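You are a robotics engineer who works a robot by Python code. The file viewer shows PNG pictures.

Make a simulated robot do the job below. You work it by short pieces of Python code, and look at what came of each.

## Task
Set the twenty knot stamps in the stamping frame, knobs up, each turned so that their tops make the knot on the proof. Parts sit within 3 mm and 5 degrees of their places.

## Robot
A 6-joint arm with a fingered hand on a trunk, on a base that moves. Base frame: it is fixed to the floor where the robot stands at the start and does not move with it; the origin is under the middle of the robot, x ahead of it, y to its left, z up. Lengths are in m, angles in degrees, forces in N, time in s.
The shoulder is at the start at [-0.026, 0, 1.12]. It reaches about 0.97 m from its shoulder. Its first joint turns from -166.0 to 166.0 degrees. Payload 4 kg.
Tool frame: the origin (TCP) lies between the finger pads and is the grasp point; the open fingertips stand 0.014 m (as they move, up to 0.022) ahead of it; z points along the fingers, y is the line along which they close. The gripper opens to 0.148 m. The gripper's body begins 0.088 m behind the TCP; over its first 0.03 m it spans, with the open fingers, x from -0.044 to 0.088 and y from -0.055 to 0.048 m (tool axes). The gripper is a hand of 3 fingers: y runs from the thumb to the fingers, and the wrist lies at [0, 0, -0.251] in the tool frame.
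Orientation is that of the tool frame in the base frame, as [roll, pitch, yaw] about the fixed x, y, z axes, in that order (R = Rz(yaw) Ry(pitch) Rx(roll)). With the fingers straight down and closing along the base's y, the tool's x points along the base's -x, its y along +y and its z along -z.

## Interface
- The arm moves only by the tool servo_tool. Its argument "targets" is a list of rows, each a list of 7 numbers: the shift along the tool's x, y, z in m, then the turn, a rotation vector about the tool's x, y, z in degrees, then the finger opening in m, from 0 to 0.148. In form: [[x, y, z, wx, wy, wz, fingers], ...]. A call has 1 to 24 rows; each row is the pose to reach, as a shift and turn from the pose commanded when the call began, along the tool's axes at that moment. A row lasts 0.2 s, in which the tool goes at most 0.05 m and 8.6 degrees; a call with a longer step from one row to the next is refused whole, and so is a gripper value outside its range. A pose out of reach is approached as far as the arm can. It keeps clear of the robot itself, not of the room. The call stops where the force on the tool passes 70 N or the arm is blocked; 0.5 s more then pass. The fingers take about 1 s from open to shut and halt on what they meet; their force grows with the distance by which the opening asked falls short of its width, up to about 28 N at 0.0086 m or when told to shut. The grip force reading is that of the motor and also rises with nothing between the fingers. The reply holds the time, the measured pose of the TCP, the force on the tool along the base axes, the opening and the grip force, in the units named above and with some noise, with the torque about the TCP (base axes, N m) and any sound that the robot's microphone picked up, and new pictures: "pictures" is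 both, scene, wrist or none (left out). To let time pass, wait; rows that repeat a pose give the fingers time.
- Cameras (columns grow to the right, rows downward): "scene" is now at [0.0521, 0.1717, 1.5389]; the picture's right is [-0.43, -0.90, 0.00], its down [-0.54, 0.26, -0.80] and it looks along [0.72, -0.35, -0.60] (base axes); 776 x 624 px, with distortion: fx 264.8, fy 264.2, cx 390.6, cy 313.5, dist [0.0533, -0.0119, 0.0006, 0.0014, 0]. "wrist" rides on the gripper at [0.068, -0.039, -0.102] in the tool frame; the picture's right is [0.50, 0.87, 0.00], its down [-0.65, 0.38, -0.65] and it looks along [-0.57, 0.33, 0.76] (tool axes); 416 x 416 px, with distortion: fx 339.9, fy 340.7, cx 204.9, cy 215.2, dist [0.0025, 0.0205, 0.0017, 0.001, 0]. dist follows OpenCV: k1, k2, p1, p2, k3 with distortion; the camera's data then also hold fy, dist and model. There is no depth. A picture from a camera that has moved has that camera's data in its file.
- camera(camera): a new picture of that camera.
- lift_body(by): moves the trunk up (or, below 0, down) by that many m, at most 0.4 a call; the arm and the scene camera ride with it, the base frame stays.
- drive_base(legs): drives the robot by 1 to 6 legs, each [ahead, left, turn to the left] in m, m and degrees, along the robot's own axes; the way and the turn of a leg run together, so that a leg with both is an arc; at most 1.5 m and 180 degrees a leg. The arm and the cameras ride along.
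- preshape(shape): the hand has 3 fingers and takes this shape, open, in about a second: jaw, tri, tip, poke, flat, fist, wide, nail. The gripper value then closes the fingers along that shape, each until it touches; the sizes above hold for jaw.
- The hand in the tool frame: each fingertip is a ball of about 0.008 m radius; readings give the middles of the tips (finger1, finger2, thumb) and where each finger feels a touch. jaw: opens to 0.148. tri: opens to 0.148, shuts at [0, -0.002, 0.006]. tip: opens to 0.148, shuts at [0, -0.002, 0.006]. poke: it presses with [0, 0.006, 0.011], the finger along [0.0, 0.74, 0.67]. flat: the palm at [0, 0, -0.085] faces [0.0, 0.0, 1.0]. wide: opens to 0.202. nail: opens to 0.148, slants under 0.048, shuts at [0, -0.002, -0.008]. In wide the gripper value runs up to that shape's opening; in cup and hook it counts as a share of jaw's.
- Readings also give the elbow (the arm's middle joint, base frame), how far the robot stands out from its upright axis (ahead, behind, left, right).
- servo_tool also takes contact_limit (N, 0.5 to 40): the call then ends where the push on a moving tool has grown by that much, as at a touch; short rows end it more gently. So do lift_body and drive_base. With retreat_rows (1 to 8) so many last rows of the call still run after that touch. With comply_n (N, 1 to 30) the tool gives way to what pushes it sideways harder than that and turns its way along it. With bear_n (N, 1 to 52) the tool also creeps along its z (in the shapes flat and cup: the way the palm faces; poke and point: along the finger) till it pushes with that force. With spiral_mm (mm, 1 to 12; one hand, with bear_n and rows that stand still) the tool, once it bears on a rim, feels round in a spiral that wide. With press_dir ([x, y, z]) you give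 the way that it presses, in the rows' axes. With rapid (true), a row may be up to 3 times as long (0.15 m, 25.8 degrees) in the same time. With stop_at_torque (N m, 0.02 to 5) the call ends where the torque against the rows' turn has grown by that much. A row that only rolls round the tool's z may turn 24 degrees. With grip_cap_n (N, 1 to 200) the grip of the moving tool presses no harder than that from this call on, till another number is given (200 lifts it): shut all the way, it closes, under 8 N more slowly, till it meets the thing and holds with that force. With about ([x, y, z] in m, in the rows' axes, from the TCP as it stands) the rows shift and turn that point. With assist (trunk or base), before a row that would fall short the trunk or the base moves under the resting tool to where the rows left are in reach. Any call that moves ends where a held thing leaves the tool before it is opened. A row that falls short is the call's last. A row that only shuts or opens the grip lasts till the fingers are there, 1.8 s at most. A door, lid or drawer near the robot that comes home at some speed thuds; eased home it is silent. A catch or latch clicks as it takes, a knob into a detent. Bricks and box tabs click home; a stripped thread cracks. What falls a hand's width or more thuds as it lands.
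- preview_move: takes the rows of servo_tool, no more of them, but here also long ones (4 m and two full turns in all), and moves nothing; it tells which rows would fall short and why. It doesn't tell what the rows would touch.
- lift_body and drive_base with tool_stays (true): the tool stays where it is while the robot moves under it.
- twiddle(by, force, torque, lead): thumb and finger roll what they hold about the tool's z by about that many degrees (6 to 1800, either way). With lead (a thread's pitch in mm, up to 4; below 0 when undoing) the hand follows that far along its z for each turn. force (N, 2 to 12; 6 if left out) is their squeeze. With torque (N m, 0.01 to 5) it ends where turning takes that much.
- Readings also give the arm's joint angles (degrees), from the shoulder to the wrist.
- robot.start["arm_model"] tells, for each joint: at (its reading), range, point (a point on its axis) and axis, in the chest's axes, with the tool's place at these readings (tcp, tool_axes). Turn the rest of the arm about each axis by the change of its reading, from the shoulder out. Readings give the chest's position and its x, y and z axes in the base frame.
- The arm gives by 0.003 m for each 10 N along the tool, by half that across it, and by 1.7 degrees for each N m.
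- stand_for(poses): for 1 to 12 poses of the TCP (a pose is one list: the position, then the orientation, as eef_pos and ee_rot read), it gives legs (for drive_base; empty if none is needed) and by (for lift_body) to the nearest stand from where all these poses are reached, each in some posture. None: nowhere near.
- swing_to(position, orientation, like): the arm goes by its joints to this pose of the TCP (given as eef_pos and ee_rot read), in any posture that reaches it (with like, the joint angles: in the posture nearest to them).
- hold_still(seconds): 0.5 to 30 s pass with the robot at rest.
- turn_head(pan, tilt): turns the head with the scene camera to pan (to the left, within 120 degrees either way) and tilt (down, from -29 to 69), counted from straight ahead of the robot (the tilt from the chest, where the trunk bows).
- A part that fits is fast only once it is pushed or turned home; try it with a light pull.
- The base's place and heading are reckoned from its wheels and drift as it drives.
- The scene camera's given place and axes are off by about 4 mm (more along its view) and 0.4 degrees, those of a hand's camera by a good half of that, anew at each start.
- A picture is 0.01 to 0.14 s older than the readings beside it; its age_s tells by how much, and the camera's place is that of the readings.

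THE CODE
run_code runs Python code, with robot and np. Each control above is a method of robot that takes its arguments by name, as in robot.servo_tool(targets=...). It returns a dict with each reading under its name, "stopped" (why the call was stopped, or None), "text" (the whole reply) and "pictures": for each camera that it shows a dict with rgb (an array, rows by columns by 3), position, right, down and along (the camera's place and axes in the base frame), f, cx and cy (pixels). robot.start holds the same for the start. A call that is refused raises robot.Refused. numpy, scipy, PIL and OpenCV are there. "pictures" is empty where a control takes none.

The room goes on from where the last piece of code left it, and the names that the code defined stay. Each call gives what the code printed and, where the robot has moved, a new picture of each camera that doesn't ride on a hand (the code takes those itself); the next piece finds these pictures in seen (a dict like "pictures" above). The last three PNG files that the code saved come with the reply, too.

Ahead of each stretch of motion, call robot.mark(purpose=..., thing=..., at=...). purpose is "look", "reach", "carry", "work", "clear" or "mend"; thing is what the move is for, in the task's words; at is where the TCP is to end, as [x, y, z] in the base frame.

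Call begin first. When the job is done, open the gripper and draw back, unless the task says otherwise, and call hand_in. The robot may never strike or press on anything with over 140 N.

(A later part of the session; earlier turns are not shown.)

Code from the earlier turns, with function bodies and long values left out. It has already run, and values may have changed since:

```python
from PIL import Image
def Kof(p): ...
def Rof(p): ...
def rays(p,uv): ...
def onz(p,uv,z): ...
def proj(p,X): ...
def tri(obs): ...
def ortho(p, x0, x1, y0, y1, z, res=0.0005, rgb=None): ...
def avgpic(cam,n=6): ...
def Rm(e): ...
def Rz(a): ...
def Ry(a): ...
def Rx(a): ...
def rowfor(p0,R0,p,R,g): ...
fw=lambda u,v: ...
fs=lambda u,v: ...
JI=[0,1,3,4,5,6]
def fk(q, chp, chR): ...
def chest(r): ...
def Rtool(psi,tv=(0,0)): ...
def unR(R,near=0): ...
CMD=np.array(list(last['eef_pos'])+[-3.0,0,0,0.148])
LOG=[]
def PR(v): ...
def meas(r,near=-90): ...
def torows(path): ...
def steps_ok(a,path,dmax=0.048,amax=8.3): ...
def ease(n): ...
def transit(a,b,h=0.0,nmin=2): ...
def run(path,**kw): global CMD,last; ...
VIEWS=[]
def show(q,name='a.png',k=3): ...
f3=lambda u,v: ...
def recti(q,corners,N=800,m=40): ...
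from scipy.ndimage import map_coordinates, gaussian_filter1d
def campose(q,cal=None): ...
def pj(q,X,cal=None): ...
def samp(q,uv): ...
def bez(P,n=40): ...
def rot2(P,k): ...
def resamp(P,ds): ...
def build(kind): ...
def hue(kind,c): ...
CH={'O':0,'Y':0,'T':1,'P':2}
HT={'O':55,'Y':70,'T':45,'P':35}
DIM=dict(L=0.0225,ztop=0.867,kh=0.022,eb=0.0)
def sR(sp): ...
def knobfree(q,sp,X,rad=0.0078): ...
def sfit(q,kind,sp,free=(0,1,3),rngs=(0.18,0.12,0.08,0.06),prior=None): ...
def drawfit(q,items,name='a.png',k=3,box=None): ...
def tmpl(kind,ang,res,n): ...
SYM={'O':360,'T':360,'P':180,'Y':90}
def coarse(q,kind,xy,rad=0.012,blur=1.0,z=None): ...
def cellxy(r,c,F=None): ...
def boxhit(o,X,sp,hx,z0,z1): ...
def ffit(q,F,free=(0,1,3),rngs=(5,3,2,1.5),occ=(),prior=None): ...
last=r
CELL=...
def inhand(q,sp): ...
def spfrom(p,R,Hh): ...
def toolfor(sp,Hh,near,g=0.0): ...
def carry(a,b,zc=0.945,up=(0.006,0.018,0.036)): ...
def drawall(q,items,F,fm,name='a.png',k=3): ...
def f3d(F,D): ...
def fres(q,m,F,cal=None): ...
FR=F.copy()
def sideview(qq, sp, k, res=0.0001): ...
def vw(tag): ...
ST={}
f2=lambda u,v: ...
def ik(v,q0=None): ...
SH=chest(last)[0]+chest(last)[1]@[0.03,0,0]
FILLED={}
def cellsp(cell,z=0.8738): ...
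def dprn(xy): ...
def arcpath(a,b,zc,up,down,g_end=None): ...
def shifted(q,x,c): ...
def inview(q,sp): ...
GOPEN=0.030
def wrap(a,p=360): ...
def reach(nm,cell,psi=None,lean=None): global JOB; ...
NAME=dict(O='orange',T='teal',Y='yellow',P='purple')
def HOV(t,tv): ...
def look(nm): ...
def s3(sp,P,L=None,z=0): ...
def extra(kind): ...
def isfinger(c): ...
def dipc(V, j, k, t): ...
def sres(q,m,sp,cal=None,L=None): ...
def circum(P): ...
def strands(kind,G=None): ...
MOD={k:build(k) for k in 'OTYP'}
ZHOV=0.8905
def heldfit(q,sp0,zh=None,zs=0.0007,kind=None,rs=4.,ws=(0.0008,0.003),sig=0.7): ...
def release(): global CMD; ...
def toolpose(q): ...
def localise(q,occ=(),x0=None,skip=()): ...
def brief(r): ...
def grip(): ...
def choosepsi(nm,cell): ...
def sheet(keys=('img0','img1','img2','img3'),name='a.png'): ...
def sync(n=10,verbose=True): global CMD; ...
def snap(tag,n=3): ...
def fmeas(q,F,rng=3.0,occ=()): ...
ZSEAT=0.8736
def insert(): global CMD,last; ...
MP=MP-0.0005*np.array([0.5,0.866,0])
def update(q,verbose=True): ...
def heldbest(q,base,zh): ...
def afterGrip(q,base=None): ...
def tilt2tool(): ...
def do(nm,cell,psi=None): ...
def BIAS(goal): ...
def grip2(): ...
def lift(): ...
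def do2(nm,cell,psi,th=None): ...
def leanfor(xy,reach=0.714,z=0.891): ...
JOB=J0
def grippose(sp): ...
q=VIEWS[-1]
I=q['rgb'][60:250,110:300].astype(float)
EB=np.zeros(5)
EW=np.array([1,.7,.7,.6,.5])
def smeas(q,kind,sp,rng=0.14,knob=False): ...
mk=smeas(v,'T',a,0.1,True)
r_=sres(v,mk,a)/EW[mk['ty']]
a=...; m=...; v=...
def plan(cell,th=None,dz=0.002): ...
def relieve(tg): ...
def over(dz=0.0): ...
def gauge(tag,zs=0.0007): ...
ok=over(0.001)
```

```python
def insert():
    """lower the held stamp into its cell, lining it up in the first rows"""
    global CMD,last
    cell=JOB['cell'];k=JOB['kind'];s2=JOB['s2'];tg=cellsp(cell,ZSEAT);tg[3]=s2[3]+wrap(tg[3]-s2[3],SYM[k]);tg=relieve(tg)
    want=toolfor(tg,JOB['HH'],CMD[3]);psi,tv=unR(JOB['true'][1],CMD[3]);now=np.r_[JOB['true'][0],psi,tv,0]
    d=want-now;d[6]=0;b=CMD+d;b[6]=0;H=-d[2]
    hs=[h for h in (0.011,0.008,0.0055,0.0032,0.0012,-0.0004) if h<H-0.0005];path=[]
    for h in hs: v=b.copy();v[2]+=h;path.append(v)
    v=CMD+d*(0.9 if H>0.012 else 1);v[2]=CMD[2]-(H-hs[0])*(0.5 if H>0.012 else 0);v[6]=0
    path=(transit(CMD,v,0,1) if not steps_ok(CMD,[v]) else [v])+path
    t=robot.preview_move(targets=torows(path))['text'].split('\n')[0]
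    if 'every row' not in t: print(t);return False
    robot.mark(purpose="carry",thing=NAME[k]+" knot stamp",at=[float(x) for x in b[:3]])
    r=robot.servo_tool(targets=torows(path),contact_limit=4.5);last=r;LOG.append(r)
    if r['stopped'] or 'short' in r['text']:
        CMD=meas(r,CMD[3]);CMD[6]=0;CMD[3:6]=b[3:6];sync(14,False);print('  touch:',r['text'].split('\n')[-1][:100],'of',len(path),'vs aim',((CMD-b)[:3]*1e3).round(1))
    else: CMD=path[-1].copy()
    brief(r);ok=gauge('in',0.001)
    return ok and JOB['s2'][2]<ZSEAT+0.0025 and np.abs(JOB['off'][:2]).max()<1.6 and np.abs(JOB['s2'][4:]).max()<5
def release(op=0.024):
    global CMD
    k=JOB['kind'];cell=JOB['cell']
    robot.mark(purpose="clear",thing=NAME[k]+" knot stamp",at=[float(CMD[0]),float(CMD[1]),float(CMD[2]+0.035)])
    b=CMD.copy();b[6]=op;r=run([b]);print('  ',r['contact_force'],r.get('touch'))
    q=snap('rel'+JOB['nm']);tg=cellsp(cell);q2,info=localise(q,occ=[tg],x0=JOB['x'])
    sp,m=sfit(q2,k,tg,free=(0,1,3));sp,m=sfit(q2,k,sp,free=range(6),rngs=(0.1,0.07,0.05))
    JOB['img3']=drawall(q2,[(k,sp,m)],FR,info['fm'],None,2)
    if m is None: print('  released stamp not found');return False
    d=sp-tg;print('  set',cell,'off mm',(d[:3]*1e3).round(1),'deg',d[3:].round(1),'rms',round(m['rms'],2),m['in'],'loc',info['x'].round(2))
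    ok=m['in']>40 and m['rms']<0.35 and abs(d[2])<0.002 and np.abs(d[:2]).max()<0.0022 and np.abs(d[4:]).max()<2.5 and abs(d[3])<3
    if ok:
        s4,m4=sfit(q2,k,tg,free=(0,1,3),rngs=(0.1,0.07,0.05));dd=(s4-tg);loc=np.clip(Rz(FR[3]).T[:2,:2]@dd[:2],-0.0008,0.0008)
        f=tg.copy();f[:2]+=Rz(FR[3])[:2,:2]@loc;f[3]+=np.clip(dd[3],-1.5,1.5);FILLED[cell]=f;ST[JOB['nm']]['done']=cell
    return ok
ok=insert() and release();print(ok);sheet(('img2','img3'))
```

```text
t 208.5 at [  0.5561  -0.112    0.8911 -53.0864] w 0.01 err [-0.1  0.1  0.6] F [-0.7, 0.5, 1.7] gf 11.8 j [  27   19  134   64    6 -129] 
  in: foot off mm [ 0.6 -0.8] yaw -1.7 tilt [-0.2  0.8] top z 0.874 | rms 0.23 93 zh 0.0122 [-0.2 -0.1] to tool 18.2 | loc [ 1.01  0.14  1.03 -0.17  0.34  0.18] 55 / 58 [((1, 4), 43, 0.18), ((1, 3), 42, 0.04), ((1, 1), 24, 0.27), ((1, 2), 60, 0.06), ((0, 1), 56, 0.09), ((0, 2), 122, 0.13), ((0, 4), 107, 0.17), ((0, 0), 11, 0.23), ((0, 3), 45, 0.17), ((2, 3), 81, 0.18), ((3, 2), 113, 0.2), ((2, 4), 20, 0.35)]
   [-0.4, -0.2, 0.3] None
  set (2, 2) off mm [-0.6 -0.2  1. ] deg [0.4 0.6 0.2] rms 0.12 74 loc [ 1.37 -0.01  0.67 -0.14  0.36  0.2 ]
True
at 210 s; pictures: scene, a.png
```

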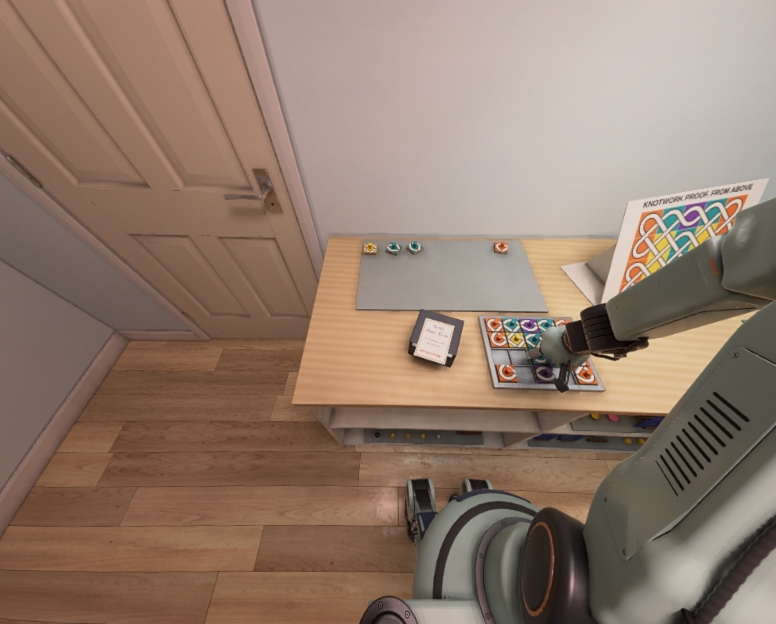

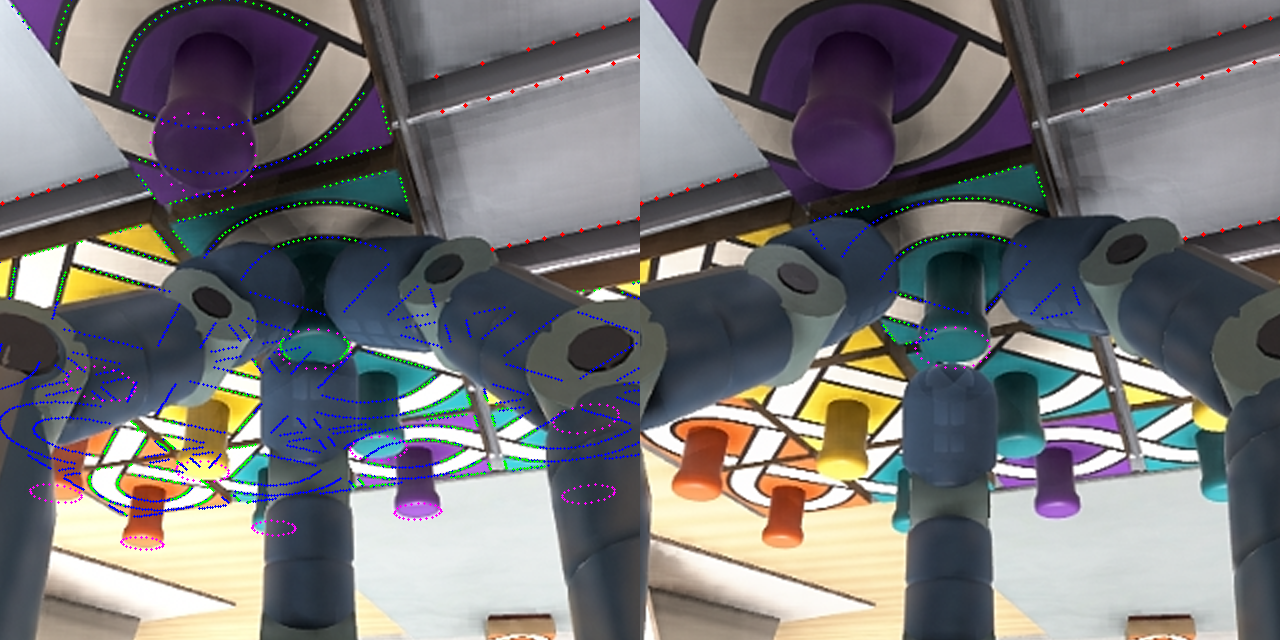

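```python
def fingerpts(op):
    d=(0.008+op/2)-0.0113;pts=[]
    for az in (30,150,270):
        u=np.array([np.cos(np.radians(az)),np.sin(np.radians(az)),0]);K=[(0.0113+d,0.0055,0.008),(0.027+0.8*d,-0.014,0.012),(0.044+0.5*d,-0.041,0.014),(0.045,-0.08,0.014)]
        for a,b in zip(K[:-1],K[1:]):
            for f in np.linspace(0,1,6):
                r,z,rad=np.array(a)+(np.array(b)-a)*f;pts.append(np.r_[u*r+[0,0,z],rad])
    pts.append(np.r_[MP,0.025]);return np.array(pts)
def clearance(v,knobs,op=0.024):
    p,R=PR(v);F=fingerpts(op);X=F[:,:3]@R.T+p;best=9
    for k in knobs:
        dr=np.maximum(np.linalg.norm(X[:,:2]-k[:2],axis=1)-0.007,0);dz=np.maximum(X[:,2]-0.893,0);best=min(best,(np.hypot(dr,dz)-F[:,3]).min())
    pr=min(np.hypot(max(dprn(x),0),max(x[2]-0.9225,0))-r for x,r in zip(X,F[:,3]))
    return round(best*1e3,1),round(pr*1e3)
def leandir(sp,off,reach=0.714,z=0.8925):
    d=sp[:2]-SH[:2];az=np.arctan2(d[1],d[0])+np.radians(off);u=np.array([np.cos(az),np.sin(az)])
    for t in np.arange(0,55,0.5):
        if np.hypot(np.linalg.norm(d-0.251*np.sin(np.radians(t))*u),z+0.251*np.cos(np.radians(t))-SH[2])<reach: break
    return t,np.array([u[1],-u[0]])*t,np.degrees(az)
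def sim(nm,cell,off,psi,th=None,extra=()):
    sp=ST[nm]['sp'];t,tv,az=leandir(sp,off);th=wrap(FR[3]+CELL[cell][1]-sp[3],SYM[nm[0]]) if th is None else th
    g=np.r_[sp[:2],0.8925,psi,tv,0];q0,e=ik(g,[-az,60,0,35,0,50,az-psi-90])
    others=[d['sp'] for n_,d in ST.items() if 'done' not in d and n_!=nm]
    print(nm,cell,'off',off,'lean',t,'psi',psi,'psi-az',round(psi-az),'face',round(wrap(sp[3]-psi-30,90)),'turn',round(th),'pick j',q0[JI].round(0),'room',clearance(g,others))
    for res in (8,t-7,t-3):
        tv2=Rz(th)[:2,:2]@tv*res/t;R=Rtool(psi+th,tv2);c=np.r_[cellxy(*cell),0.8736+0.0085+0.008*np.sin(np.radians(res))]-R@[0,0,0.0055];v=np.r_[c,psi+th,tv2,0]
        qq=q0
        for f in np.linspace(0,1,12): w=g+(v-g)*f;w[2]=0.95;qq,e=ik(w,qq)
        for z in np.linspace(0.95,v[2],6): w=v.copy();w[2]=z;qq,e=ik(w,qq)
        print('     res',res,'j',qq[JI].round(0),'room',clearance(v,list(FILLED.values())+[cellsp(c_) for c_ in extra]))
sim('O5',(2,0),0,-46);sim('O5',(2,0),25,-35);sim('O5',(2,0),-20,-55)
sim('T3',(3,1),0,-15,extra=[(2,0)]);sim('T3',(3,1),0,-145,extra=[(2,0)]);sim('T3',(3,3),0,-15);sim('T3',(3,3),0,-145)
sim('T2',(3,1),0,-30,extra=[(2,0)]);sim('T2',(3,3),0,-30);sim('T2',(3,3),0,-140)
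for th in (2,-88,92):
    for ps in (-16,-134): sim('Y1',(2,1),0,ps,th)
```

```text
O5 (2, 0) off 0 lean 28.0 psi -46 psi-az -30 face 3 turn 9 pick j [ 13.  68.  32.   2.  45. -61.] room (np.float64(235.3), 265)
     res 8 j [ 14.  18. 132.  13.  15. -82.] room (np.float64(4.4), 76)
     res 21.0 j [  16.   16.  142.  132.    8. -202.] room (np.float64(11.7), 78)
     res 25.0 j [  16.   16.  144.  149.   14. -221.] room (np.float64(13.5), 78)
O5 (2, 0) off 25 lean 32.0 psi -35 psi-az -44 face -8 turn 9 pick j [ 18.  68.  32.  24.  46. -88.] room (np.float64(248.4), 281)
     res 8 j [  16.   19.  130.   23.   18. -105.] room (np.float64(4.6), 85)
     res 25.0 j [  24.   18.  140.  100.   21. -188.] room (np.float64(13.2), 93)
     res 29.0 j [  26.   19.  142.  110.   26. -200.] room (np.float64(12.0), 94)
O5 (2, 0) off -20 lean 30.5 psi -55 psi-az -19 face 12 turn 9 pick j [ 10.  68.  32. -15.  45. -39.] room (np.float64(226.0), 257)
     res 8 j [ 12.  18. 131.  -0.  15. -59.] room (np.float64(5.3), 69)
     res 23.5 j [   9.   16.  143. -154.   10.   97.] room (np.float64(10.8), 68)
     res 27.5 j [   8.   16.  146. -160.   17.  104.] room (np.float64(9.5), 67)
T3 (3, 1) off 0 lean 24.5 psi -15 psi-az -20 face 21 turn 50 pick j [ -8.  67.  31.  -1.  49. -69.] room (np.float64(39.5), 183)
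     res 8 j [  28.   18.  132.   29.   25. -182.] room (np.float64(7.5), 128)
     res 17.5 j [  34.   20.  132.   47.   31. -205.] room (np.float64(6.6), 137)
     res 21.5 j [  37.   21.  132.   52.   34. -212.] room (np.float64(5.5), 142)
T3 (3, 1) off 0 lean 24.5 psi -145 psi-az -150 face -29 turn 50 pick j [-8. 67. 31. -1. 49. 61.] room (np.float64(34.5), 242)
     res 8 j [ 28.  18. 132.  29.  25. -52.] room (np.float64(4.0), 129)
     res 17.5 j [ 34.  20. 132.  47.  31. -75.] room (np.float64(0.8), 139)
     res 21.5 j [ 37.  21. 132.  52.  34. -82.] room (np.float64(-0.4), 143)
T3 (3, 3) off 0 lean 24.5 psi -15 psi-az -20 face 21 turn 50 pick j [ -8.  67.  31.  -1.  49. -69.] room (np.float64(39.5), 183)
     res 8 j [  40.   24.  122.   26.   31. -189.] room (np.float64(8.1), 219)
     res 17.5 j [  45.   26.  121.   39.   38. -206.] room (np.float64(7.1), 229)
     res 21.5 j [  47.   27.  120.   42.   41. -211.] room (np.float64(6.0), 233)
T3 (3, 3) off 0 lean 24.5 psi -145 psi-az -150 face -29 turn 50 pick j [-8. 67. 31. -1. 49. 61.] room (np.float64(34.5), 242)
     res 8 j [ 40.  24. 122.  26.  31. -59.] room (np.float64(4.4), 219)
     res 17.5 j [ 45.  26. 121.  39.  38. -76.] room (np.float64(1.3), 230)
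     res 21.5 j [ 47.  27. 120.  42.  41. -81.] room (np.float64(0.1), 234)
T2 (3, 1) off 0 lean 27.5 psi -30 psi-az -40 face -27 turn 23 pick j [-13.  67.  32.  -2.  45. -49.] room (np.float64(29.2), 175)
     res 8 j [  27.   17.  134.   32.   21. -143.] room (np.float64(-3.3), 141)
     res 20.5 j [  35.   18.  138.   68.   26. -185.] room (np.float64(-6.3), 152)
     res 24.5 j [  38.   19.  139.   75.   30. -195.] room (np.float64(-6.8), 155)
T2 (3, 3) off 0 lean 27.5 psi -30 psi-az -40 face -27 turn 23 pick j [-13.  67.  32.  -2.  45. -49.] room (np.float64(29.2), 175)
     res 8 j [  40.   23.  125.   29.   27. -151.] room (np.float64(-3.4), 233)
     res 20.5 j [  47.   24.  127.   54.   33. -181.] room (np.float64(-6.6), 243)
     res 24.5 j [  49.   25.  127.   59.   36. -188.] room (np.float64(-7.1), 247)
T2 (3, 3) off 0 lean 27.5 psi -140 psi-az -150 face -7 turn 23 pick j [-13.  67.  32.  -2.  45.  61.] room (np.float64(24.5), 247)
     res 8 j [ 40.  23. 125.  29.  27. -41.] room (np.float64(-2.9), 202)
     res 20.5 j [ 47.  24. 127.  54.  33. -71.] room (np.float64(-6.6), 222)
     res 24.5 j [ 49.  25. 127.  59.  36. -78.] room (np.float64(-7.7), 229)
Y1 (2, 1) off 0 lean 34.5 psi -16 psi-az -32 face -20 turn 2 pick j [-19.  69.  31.  -3.  38. -57.] room (np.float64(26.6), 200)
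     res 8 j [  23.   20.  128.   25.   21. -125.] room (np.float64(-0.0), 131)
     res 27.5 j [  33.   20.  138.   95.   26. -202.] room (np.float64(-0.9), 144)
     res 31.5 j [  35.   21.  139.  102.   31. -211.] room (np.float64(-0.8), 146)
Y1 (2, 1) off 0 lean 34.5 psi -134 psi-az -150 face 8 turn 2 pick j [-19.  69.  31.  -3.  38.  61.] room (np.float64(25.9), 266)
     res 8 j [ 23.  20. 128.  25.  21.  -7.] room (np.float64(-0.5), 99)
     res 27.5 j [ 33.  20. 138.  95.  26. -84.] room (np.float64(-1.7), 121)
     res 31.5 j [ 35.  21. 139. 102.  31. -93.] room (np.float64(-1.7), 125)
Y1 (2, 1) off 0 lean 34.5 psi -16 psi-az -32 face -20 turn -88 pick j [-19.  69.  31.  -3.  38. -57.] room (np.float64(26.6), 200)
     res 8 j [ 16.  20. 127. -12.  21.   7.] room (np.float64(8.1), 84)
     res 27.5 j [  4.  20. 135. -80.  24.  83.] room (np.float64(10.4), 51)
     res 31.5 j [  2.  21. 136. -87.  29.  92.] room (np.float64(9.0), 47)
Y1 (2, 1) off 0 lean 34.5 psi -134 psi-az -150 face 8 turn -88 pick j [-19.  69.  31.  -3.  38.  61.] room (np.float64(25.9), 266)
     res 8 j [ 16.  20. 127. -12.  21. 125.] room (np.float64(8.8), 105)
     res 27.5 j [  4.  20. 135. -80.  24. 201.] room (np.float64(10.8), 88)
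     res 31.5 j [  2.  21. 136. -87.  29. 210.] room (np.float64(10.3), 84)
Y1 (2, 1) off 0 lean 34.5 psi -16 psi-az -32 face -20 turn 92 pick j [-19.  69.  31.  -3.  38. -57.] room (np.float64(26.6), 200)
     res 8 j [  23.   25.  118.   15.   37. -205.] room (np.float64(-0.5), 122)
     res 27.5 j [  30.   34.  105.   24.   59. -217.] room (np.float64(-1.5), 139)
     res 31.5 j [  31.   36.  103.   25.   63. -218.] room (np.float64(-1.4), 141)
Y1 (2, 1) off 0 lean 34.5 psi -134 psi-az -150 face 8 turn 92 pick j [-19.  69.  31.  -3.  38.  61.] room (np.float64(25.9), 266)
     res 8 j [ 23.  25. 118.  15.  37. -87.] room (np.float64(-1.0), 123)
     res 27.5 j [ 30.  34. 105.  24.  59. -99.] room (np.float64(-2.3), 139)
     res 31.5 j [  31.   36.  103.   25.   63. -100.] room (np.float64(-2.3), 142)
at 210 s; pictures: none, as the robot has not moved
```

```python
sim('O5',(2,0),15,-140);sim('O5',(2,0),18,-145);sim('O5',(2,0),-15,-50);sim('O5',(2,0),-28,-62);sim('O5',(2,0),0,-150)
print(LOG[-1]['joint angles'],CMD)
```

```text
O5 (2, 0) off 15 lean 29.5 psi -140 psi-az -139 face 7 turn 9 pick j [16. 67. 33. 15. 45. 24.] room (np.float64(221.6), 314)
     res 8 j [ 15.  18. 131.  20.  17.   4.] room (np.float64(8.7), 63)
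     res 22.5 j [ 20.  17. 141. 108.  15. -88.] room (np.float64(5.1), 73)
     res 26.5 j [  22.   17.  143.  122.   20. -103.] room (np.float64(4.0), 75)
O5 (2, 0) off 18 lean 30.0 psi -145 psi-az -147 face 12 turn 9 pick j [16. 68. 32. 17. 45. 27.] room (np.float64(228.0), 315)
     res 8 j [ 16.  18. 131.  21.  17.   8.] room (np.float64(7.0), 64)
     res 23.0 j [ 21.  17. 141. 105.  16. -81.] room (np.float64(7.9), 77)
     res 27.0 j [ 23.  17. 143. 117.  21. -95.] room (np.float64(6.8), 80)
O5 (2, 0) off -15 lean 29.5 psi -50 psi-az -19 face 7 turn 9 pick j [ 10.  67.  32. -10.  45. -47.] room (np.float64(229.5), 259)
     res 8 j [ 12.  18. 132.   3.  15. -67.] room (np.float64(4.5), 72)
     res 22.5 j [  11.   16.  143. -169.    9.  106.] room (np.float64(12.2), 72)
     res 26.5 j [  11.   16.  146. -171.   16.  109.] room (np.float64(13.1), 71)
O5 (2, 0) off -28 lean 33.0 psi -62 psi-az -18 face 19 turn 9 pick j [  8.  68.  32. -23.  46. -26.] room (np.float64(219.2), 254)
     res 8 j [ 11.  18. 131.  -5.  16. -47.] room (np.float64(6.9), 65)
     res 26.0 j [   6.   16.  144. -138.   15.   91.] room (np.float64(5.7), 62)
     res 30.0 j [   4.   17.  146. -144.   22.   99.] room (np.float64(4.3), 61)
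O5 (2, 0) off 0 lean 28.0 psi -150 psi-az -134 face 17 turn 9 pick j [13. 67. 32.  2. 45. 43.] room (np.float64(212.1), 315)
     res 8 j [ 14.  18. 132.  13.  15.  22.] room (np.float64(5.8), 59)
     res 21.0 j [ 16.  16. 142. 132.   8. -98.] room (np.float64(12.6), 63)
     res 25.0 j [  16.   16.  144.  149.   14. -117.] room (np.float64(12.1), 63)
[26.9, 18.7, 0.0, 133.9, 64.3, 5.8, -129.4] [  0.5562  -0.1121   0.8905 -53.2852  -7.0035 -16.3842   0.024 ]
at 210 s; pictures: none, as the robot has not moved
```

```python
def reach2(nm,cell,psi,off,th=None,go=True):
    global JOB
    sp=ST[nm]['sp'];kind=nm[0];t,tv,az=leandir(sp,off)
    JOB=dict(nm=nm,cell=cell,kind=kind,t=t,tv=tv,psi=psi,th=th,open=0.024)
    g=grippose(sp);hov=g.copy();hov[2]+=0.03;hov[6]=0.028
    a=CMD.copy();path=arcpath(a,hov,0.945,(0.006,0.016,0.03),(0.008,0))
    for v in path[:3]: v[6]=a[6]
    t_=robot.preview_move(targets=torows(path[:24]))['text'].split('\n')[0]
    if 'every row' not in t_: print(t_);return False
    robot.mark(purpose="reach",thing=NAME[kind]+" knot stamp",at=[float(x) for x in g[:3]])
    r=run(path);brief(r)
    return look(nm)
def grippose(sp):
    t=JOB['t'];R=Rtool(JOB['psi'],JOB['tv'])
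    c=np.array([sp[0],sp[1],sp[2]+min(0.0097+0.0085*np.sin(np.radians(t)),0.0131)])
    return np.r_[c-R@[0,0,0.0055],JOB['psi'],JOB['tv'],GOPEN]
ok=reach2('O5',(2,0),-148,16);print(JOB['t'])
if ok: JOB['zh']=0.0125;ok=grip2() and lift()
print(ok);sheet(('img0','imgG','img1'))
if ok: JOB['relief']=1.0;plan((2,0))
```

```text
t 213.6 at [   0.9763   -0.1333    0.9235 -147.812 ] w 0.0294 err [-0.7  1.3  1.1] F [0.7, 0.1, -0.1] gf 0.1 j [16 64 35 16 46 32] 
O5 seen [  0.9797  -0.1372   0.8737 166.5882] moved mm [ 0.  -2.6 -0.8] -0.2 score 442 386 rms 0.17 144 OK
29.5
t 215.9 at [   0.9781   -0.1356    0.894  -147.812 ] w 0.0089 err [1.1 1.6 2.4] F [-0.8, -0.4, -0.3] gf 8.5 j [16 67 34 16 45 31] 
  held [  0.9793  -0.1375   0.8736 165.7248  -0.5905  -1.8596] 0.25 117 in hand [-0.0059 -0.0034  0.0168] tilt to tool 27.6 geo (array([-0.0005,  0.0012]), np.float64(0.01317048744001377)) [[0.0103, 0.007, 0.0066], [-0.0092, 0.0054, 0.0044], [0.0007, -0.0114, 0.0058]] [[0.0075, 0.0035, 0.0048], [-0.0057, 0.0028, 0.0047], [-0.0001, -0.007, 0.0058]]
t 217.1 at [   0.9709   -0.1369    0.9335 -147.8274] w 0.0089 err [-0.3 -1.3  1.9] F [0.2, -0.9, 0.8] gf 8.5 j [16 62 38 16 46 31] 
  held [  0.9738  -0.1359   0.9137 165.581   -1.1693  -3.0322] 0.29 113 in hand [-0.0057 -0.0032  0.0169] tilt to tool 26.5 geo (array([-0.0003,  0.0013]), np.float64(0.01311827302178896)) [[0.0103, 0.007, 0.0066], [-0.0092, 0.0054, 0.0044], [0.0007, -0.0114, 0.0058]] [[0.0073, 0.0043, 0.0052], [-0.0052, 0.0031, 0.0049], [0.0002, -0.0069, 0.0063]]
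True
(2, 0) turn 10 goal [   0.564   -0.016    0.911 -137.828    5.903  -25.827    0.   ]
[[21, 15, 126, 67, 19, -35, 0], [22, 11, 134, 75, 19, -46, 0], [23, 8, 139, 80, 19, -53, 0], [24, 9, 142, 89, 19, -64, 0], [24, 12, 142, 99, 20, -74, 0], [23, 14, 142, 104, 20, -79, 0], [23, 17, 142, 113, 21, -88, 0]]
   every row is in reach
at 217 s; pictures: scene, a.png
```

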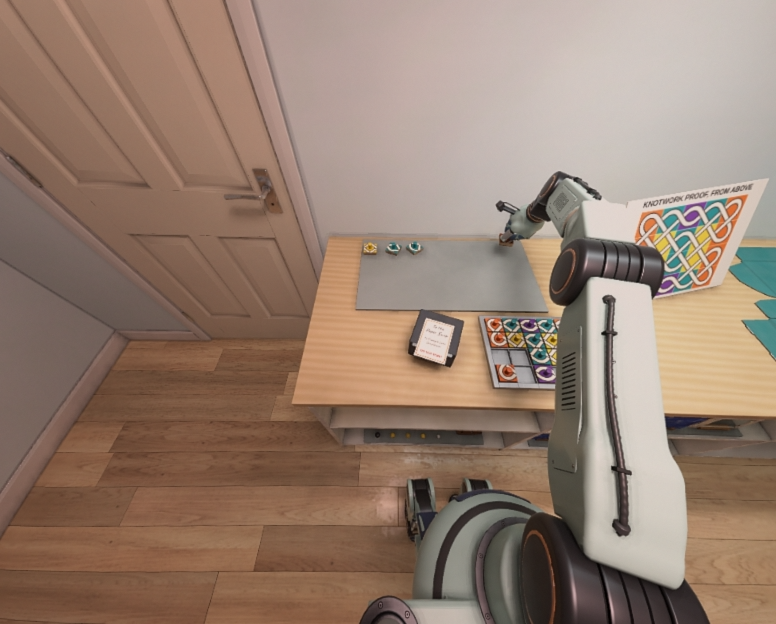

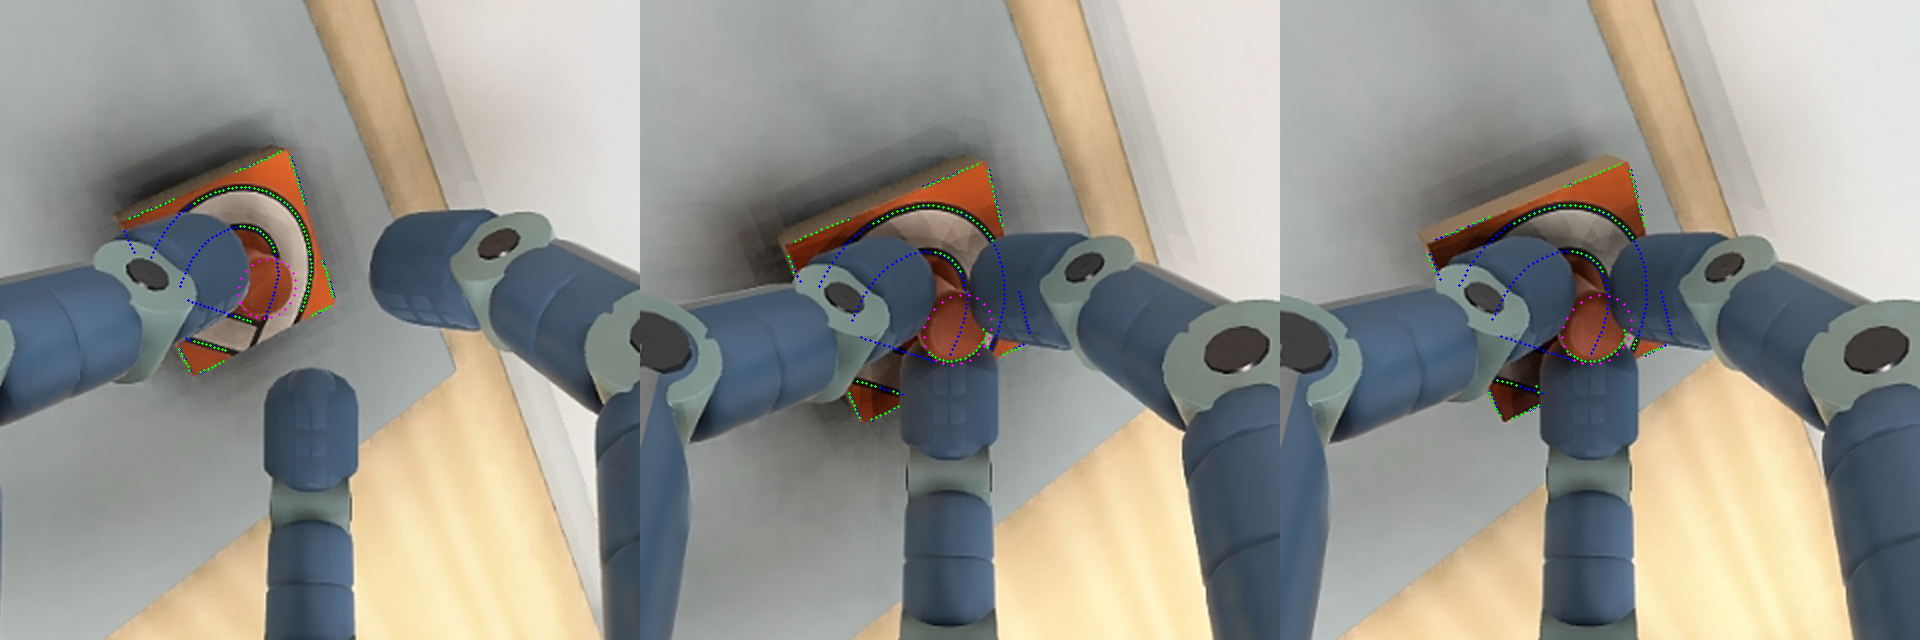

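```python
JOB['relief']=0
ok=over(0.001)
if ok: print('room',clearance(CMD-[0,0,0.018,0,0,0,0],list(FILLED.values())))
ok=ok and np.abs(JOB['off'][:2]).max()<5 and np.abs(JOB['s2'][4:]).max()<7 and insert() and release(0.022);print(ok);sheet(('img2','img3'))
```

```text
t 220.6 at [   0.5623   -0.0168    0.9101 -137.8751] w 0.0085 err [-0.  -0.7  0.6] F [-0.6, -0.3, -0.1] gf 8.4 j [ 23  14 142 105  20 -80] 
  over: foot off mm [1.2 0.7] yaw 1.2 tilt [-1.2 -1.8] top z 0.8923 | rms 0.17 116 zh 0.013 [0.1 0.7] to tool 25.1 | loc [ 2.09  0.99  0.69 -0.01  0.03  0.07] 37 / 37 [((1, 4), 153, 0.14), ((1, 3), 157, 0.1), ((3, 0), 48, 0.16), ((1, 0), 110, 0.11), ((1, 1), 61, 0.13), ((1, 2), 166, 0.19), ((0, 1), 94, 0.14), ((0, 4), 10, 0.56), ((0, 0), 181, 0.22), ((2, 3), 85, 0.09), ((3, 2), 159, 0.18), ((2, 4), 115, 0.1), ((2, 2), 71, 0.15)]
room (np.float64(8.0), 82)
t 222.3 at [   0.5621   -0.0176    0.8909 -139.3263] w 0.0085 err [ 0.1 -0.2  0.4] F [-0.6, -0.1, 2.8] gf 8.9 j [ 24  18 141 106  20 -80] 
  in: foot off mm [ 0.5 -0.2] yaw 0.0 tilt [0.1 0. ] top z 0.874 | rms 0.18 122 zh 0.013 [0.1 0.7] to tool 25.4 | loc [ 2.6   0.76  1.43  0.36 -0.23  0.2 ] 35 / 35 [((1, 4), 114, 0.17), ((1, 3), 105, 0.11), ((3, 0), 31, 0.29), ((1, 0), 132, 0.08), ((1, 1), 73, 0.1), ((1, 2), 107, 0.21), ((0, 1), 92, 0.09), ((0, 2), 35, 0.22), ((0, 0), 168, 0.18), ((2, 3), 135, 0.1), ((3, 2), 121, 0.17), ((2, 4), 81, 0.09), ((2, 2), 107, 0.16)]
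   [-0.3, -0.2, 0.8] [None, [-0.0173, 0.0044, 0.0139], [-0.0051, -0.0205, 0.0146]]
  set (2, 0) off mm [ 0.4 -0.1  0.4] deg [0.  0.1 0.4] rms 0.22 113 loc [ 2.65  0.68  1.29  0.35 -0.21  0.17]
True
at 224 s; pictures: scene, a.png
```

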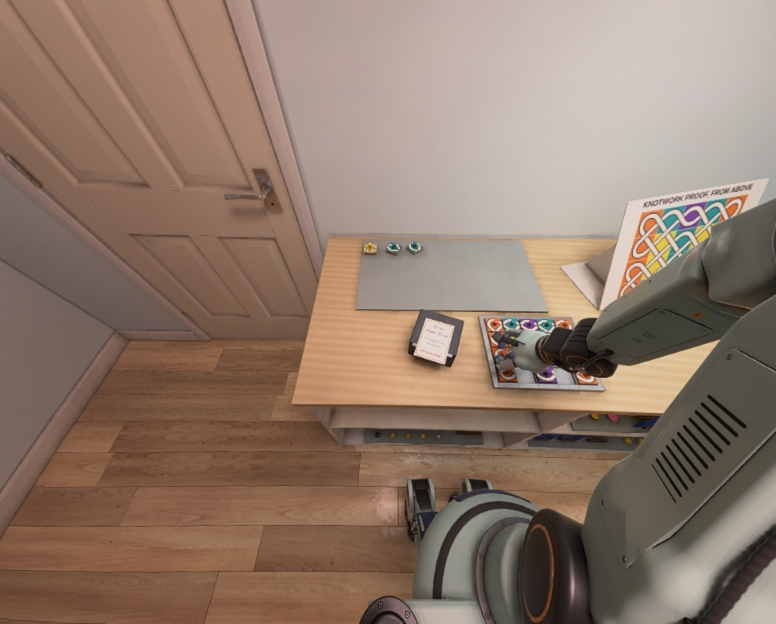

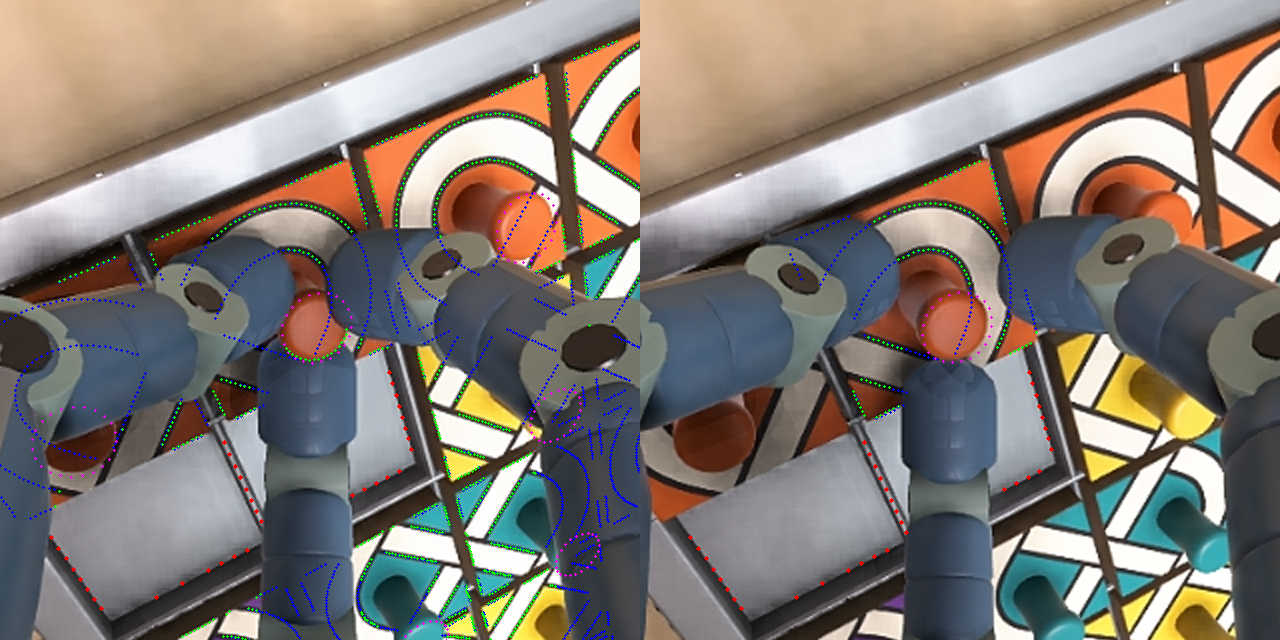

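```python
def search(nm,cell,th=None,extra=(),offs=(-20,-10,0,10,20)):
    sp=ST[nm]['sp'];th=wrap(FR[3]+CELL[cell][1]-sp[3],SYM[nm[0]]) if th is None else th;kn=list(FILLED.values())+[cellsp(c_) for c_ in extra];out=[]
    others=[d['sp'] for n_,d in ST.items() if 'done' not in d and n_!=nm and d['sp'][1]>sp[1]]
    for off in offs:
        t,tv,az=leandir(sp,off)
        for b in (-30,-150):
            for dp in (-20,-10,0,10,20):
                psi=az+b+dp;cl=[]
                for res in (t-10,t-3):
                    tv2=Rz(th)[:2,:2]@tv*res/t;R=Rtool(psi+th,tv2);c=np.r_[cellxy(*cell),0.8736+0.0085+0.0105*np.sin(np.radians(res))]-R@[0,0,0.0055];v=np.r_[c,psi+th,tv2,0];cl.append(clearance(v,kn,0.022)[0])
                out.append((round(min(cl),1),off,t,round(psi),b,dp,round(wrap(sp[3]-psi-30,90)),v,np.r_[sp[:2],0.8925,psi,tv,0],az))
    out.sort(key=lambda x:-(min(x[0],6)-0.15*abs(x[5])-0.5*x[2]))
    print(nm,cell,'turn',round(th));n=0
    for o in out:
        v,g,az=o[7:];qq,e=ik(g,[-az,60,0,35,0,50,az-g[3]-90]);q0=qq.copy()
        for f in np.linspace(0,1,8): w=g+(v-g)*f;w[2]=0.95;qq,e=ik(w,qq)
        qq,e=ik(v,qq)
        if abs(qq[6])<160 and abs(q0[6])<160: print('   room,off,lean,psi,b,dp,face',o[:7],'place j',qq[JI].round(0));n+=1
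        if n>=3: break
search('T3',(3,1));search('T3',(3,3));search('T2',(3,1));search('T2',(3,3))
for th in (2,-88,92): search('Y1',(2,1),th,extra=[(3,1),(3,3)],offs=(-10,0,10))
```

```text
T3 (3, 1) turn 50
   room,off,lean,psi,b,dp,face (np.float64(5.9), 10, np.float64(25.0), -135, -150, 0, -39) place j [ 37.  22. 129.  46.  38. -85.]
   room,off,lean,psi,b,dp,face (np.float64(9.2), 20, np.float64(26.5), -125, -150, 0, 41) place j [ 37.  24. 126.  41.  42. -90.]
   room,off,lean,psi,b,dp,face (np.float64(6.0), 0, np.float64(24.5), -135, -150, 10, -39) place j [ 37.  21. 132.  52.  34. -92.]
T3 (3, 3) turn 50
   room,off,lean,psi,b,dp,face (np.float64(6.4), 10, np.float64(25.0), -135, -150, 0, -39) place j [ 47.  29. 117.  37.  45. -85.]
   room,off,lean,psi,b,dp,face (np.float64(8.9), 20, np.float64(26.5), -125, -150, 0, 41) place j [ 46.  31. 113.  33.  50. -91.]
   room,off,lean,psi,b,dp,face (np.float64(6.5), 0, np.float64(24.5), -135, -150, 10, -39) place j [ 47.  27. 120.  42.  42. -91.]
T2 (3, 1) turn 23
   room,off,lean,psi,b,dp,face (np.float64(5.1), -20, np.float64(29.5), -170, -150, -10, 22) place j [ 36.  17. 146. 103.  26. -83.]
   room,off,lean,psi,b,dp,face (np.float64(10.3), -20, np.float64(29.5), -180, -150, -20, 32) place j [ 36.  17. 146. 103.  26. -73.]
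   room,off,lean,psi,b,dp,face (np.float64(9.9), 20, np.float64(29.5), -100, -150, 20, 42) place j [  40.   23.  132.   58.   38. -109.]
T2 (3, 3) turn 23
   room,off,lean,psi,b,dp,face (np.float64(5.4), 10, np.float64(28.0), -110, -150, 20, -38) place j [  50.   27.  123.   52.   41. -102.]
   room,off,lean,psi,b,dp,face (np.float64(4.6), -20, np.float64(29.5), -170, -150, -10, 22) place j [ 49.  23. 134.  80.  30. -70.]
   room,off,lean,psi,b,dp,face (np.float64(4.6), 20, np.float64(29.5), -110, -150, 10, -38) place j [ 50.  29. 119.  47.  46. -96.]
Y1 (2, 1) turn 2
   room,off,lean,psi,b,dp,face (np.float64(4.8), -10, np.float64(35.5), -144, -150, 0, 18) place j [ 33.  20. 143. 119.  29. -99.]
   room,off,lean,psi,b,dp,face (np.float64(3.2), 0, np.float64(34.5), -144, -150, -10, 18) place j [ 35.  21. 139. 101.  31. -83.]
   room,off,lean,psi,b,dp,face (np.float64(1.3), -10, np.float64(35.5), -134, -150, 10, 8) place j [  33.   20.  143.  119.   29. -109.]
Y1 (2, 1) turn -88
   room,off,lean,psi,b,dp,face (np.float64(4.1), -10, np.float64(35.5), -24, -30, 0, -12) place j [  0.  23. 132. -74.  33.  88.]
   room,off,lean,psi,b,dp,face (np.float64(2.5), 0, np.float64(34.5), -24, -30, -10, -12) place j [  2.  21. 136. -87.  29. 100.]
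   room,off,lean,psi,b,dp,face (np.float64(0.7), -10, np.float64(35.5), -14, -30, 10, -22) place j [  0.  23. 132. -74.  33.  78.]
Y1 (2, 1) turn 92
   room,off,lean,psi,b,dp,face (np.float64(4.3), -10, np.float64(35.5), -144, -150, 0, 18) place j [ 33.  35. 105.  31.  61. -97.]
   room,off,lean,psi,b,dp,face (np.float64(2.6), 0, np.float64(34.5), -144, -150, -10, 18) place j [ 31.  36. 103.  25.  63. -90.]
   room,off,lean,psi,b,dp,face (np.float64(0.8), -10, np.float64(35.5), -154, -150, -10, 28) place j [ 33.  35. 105.  31.  61. -87.]
at 224 s; pictures: none, as the robot has not moved
```

```python
def do3(nm,cell,psi,off,th=None):
    print('=====',nm,cell)
    ok=reach2(nm,cell,psi,off,th)
    if ok: update(JOB['q']);JOB['zh']=0.0128;JOB['open']=0.023
    ok=ok and grip2() and lift()
    if ok:
        cur=spfrom(*PR(CMD),JOB['HH']);tg=cellsp(cell,ZSEAT);t_=wrap(tg[3]-cur[3],SYM[nm[0]]);tg[3]=cur[3]+t_
        cl=clearance(toolfor(tg,JOB['HH'],CMD[3]+t_),list(FILLED.values()),0.022);print('  room',cl);ok=cl[0]>1
    ok=ok and over(0.001)
    ok=ok and np.abs(JOB['off'][:2]).max()<5 and np.abs(JOB['s2'][4:]).max()<7 and insert() and release(0.022)
    print('OK' if ok else 'HALT');return ok
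ok=do3('T3',(3,1),-132,13);sheet(('img0','img1','img3'))
```

```text
===== T3 (3, 1)
t 227.2 at [   0.9922    0.1688    0.9224 -132.0556] w 0.0271 err [-0.7  1.3 -0.2] F [0.2, 1.0, 0.3] gf 0.0 j [-6 64 33  7 51 42] 
T3 seen [  0.9955   0.167    0.8736 -53.3076] moved mm [ 0.4 -1.2 -0.9] 0.3 score 375 346 rms 0.15 107 OK
t 229.4 at [   0.9938    0.1668    0.8922 -132.0432] w 0.0107 err [0.6 0.5 0.5] F [-1.2, 0.4, -0.4] gf 12.0 j [-6 66 33  7 48 41] 
  held [  0.994    0.1664   0.8737 -52.5828   0.2893  -2.0479] 0.24 58 in hand [-0.0062 -0.0034  0.0165] tilt to tool 23.5 geo (array([-0.0001,  0.0009]), np.float64(0.012921639932924656)) [[0.0094, 0.0063, 0.0062], [-0.0102, 0.0069, 0.0051], [-0.0005, -0.0128, 0.005]] [[0.0061, 0.0033, 0.0051], [-0.0055, 0.0032, 0.0049], [-0.0004, -0.0065, 0.0047]]
t 230.6 at [   0.987     0.1671    0.9313 -131.9628] w 0.0107 err [-0.3  1.4 -0.4] F [-0.4, -0.4, -0.2] gf 12.3 j [-6 61 38  7 49 41] 
  held [  0.9885   0.1659   0.9138 -51.6501  -0.22    -4.2297] 0.19 60 in hand [-0.0058 -0.0031  0.0166] tilt to tool 21.6 geo (array([-0.0004,  0.0011]), np.float64(0.012751466083462533)) [[0.0103, 0.0053, 0.0065], [-0.0102, 0.0069, 0.0051], [-0.0005, -0.0128, 0.005]] [[0.0063, 0.0018, 0.0049], [-0.005, 0.0036, 0.0044], [0.0001, -0.0069, 0.0049]]
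  room (np.float64(8.1), 141)
t 234.5 at [  0.512   -0.0587   0.9087 -84.4447] w 0.0106 err [-1.   1.6 -0.7] F [-0.4, -0.2, -0.5] gf 11.8 j [ 36  20 128  40  41 -79] 
  over: foot off mm [-1.1  1.2] yaw 1.0 tilt [-0.2 -0.3] top z 0.8916 | rms 0.15 61 zh 0.0126 [-0.1  1.2] to tool 21.8 | loc [0.69 1.48 0.01 0.22 0.18 0.28] 21 / 21 [((1, 4), 65, 0.11), ((1, 3), 46, 0.12), ((3, 0), 186, 0.15), ((1, 0), 116, 0.1), ((1, 1), 85, 0.11), ((1, 2), 144, 0.1), ((0, 1), 14, 0.23), ((0, 2), 130, 0.09), ((0, 4), 55, 0.12), ((0, 0), 39, 0.1), ((3, 4), 35, 0.14), ((0, 3), 158, 0.15), ((2, 3), 122, 0.09), ((3, 2), 90, 0.14), ((2, 4), 156, 0.15), ((2, 2), 68, 0.1), ((2, 0), 124, 0.17)]
t 236.4 at [  0.5141  -0.0606   0.8899 -85.5533] w 0.0106 err [-0.2  1.1 -1. ] F [0.3, -0.5, -0.2] gf 12.2 j [ 36  23 128  43  38 -81] 
  in: foot off mm [ 0.6 -0.2] yaw -0.3 tilt [-0.5  0. ] top z 0.8739 | rms 0.14 60 zh 0.0127 [-0.1  1.2] to tool 22.2 | loc [ 1.27  1.52  0.73  0.03 -0.09  0.28] 23 / 23 [((1, 3), 58, 0.11), ((3, 0), 166, 0.16), ((1, 0), 76, 0.12), ((1, 1), 70, 0.09), ((1, 2), 167, 0.13), ((0, 2), 95, 0.08), ((0, 0), 24, 0.06), ((3, 4), 33, 0.12), ((0, 3), 141, 0.14), ((2, 3), 100, 0.11), ((3, 2), 101, 0.17), ((2, 4), 78, 0.17), ((2, 2), 87, 0.21), ((2, 0), 125, 0.17)]
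   [-0.7, -0.2, 0.5] None
  set (3, 1) off mm [ 0.6 -0.  -0.2] deg [-0.1 -0.  -1.3] rms 0.07 63 loc [ 1.39  1.4   0.83  0.03 -0.1   0.27]
OK
at 238 s; pictures: scene, a.png
```

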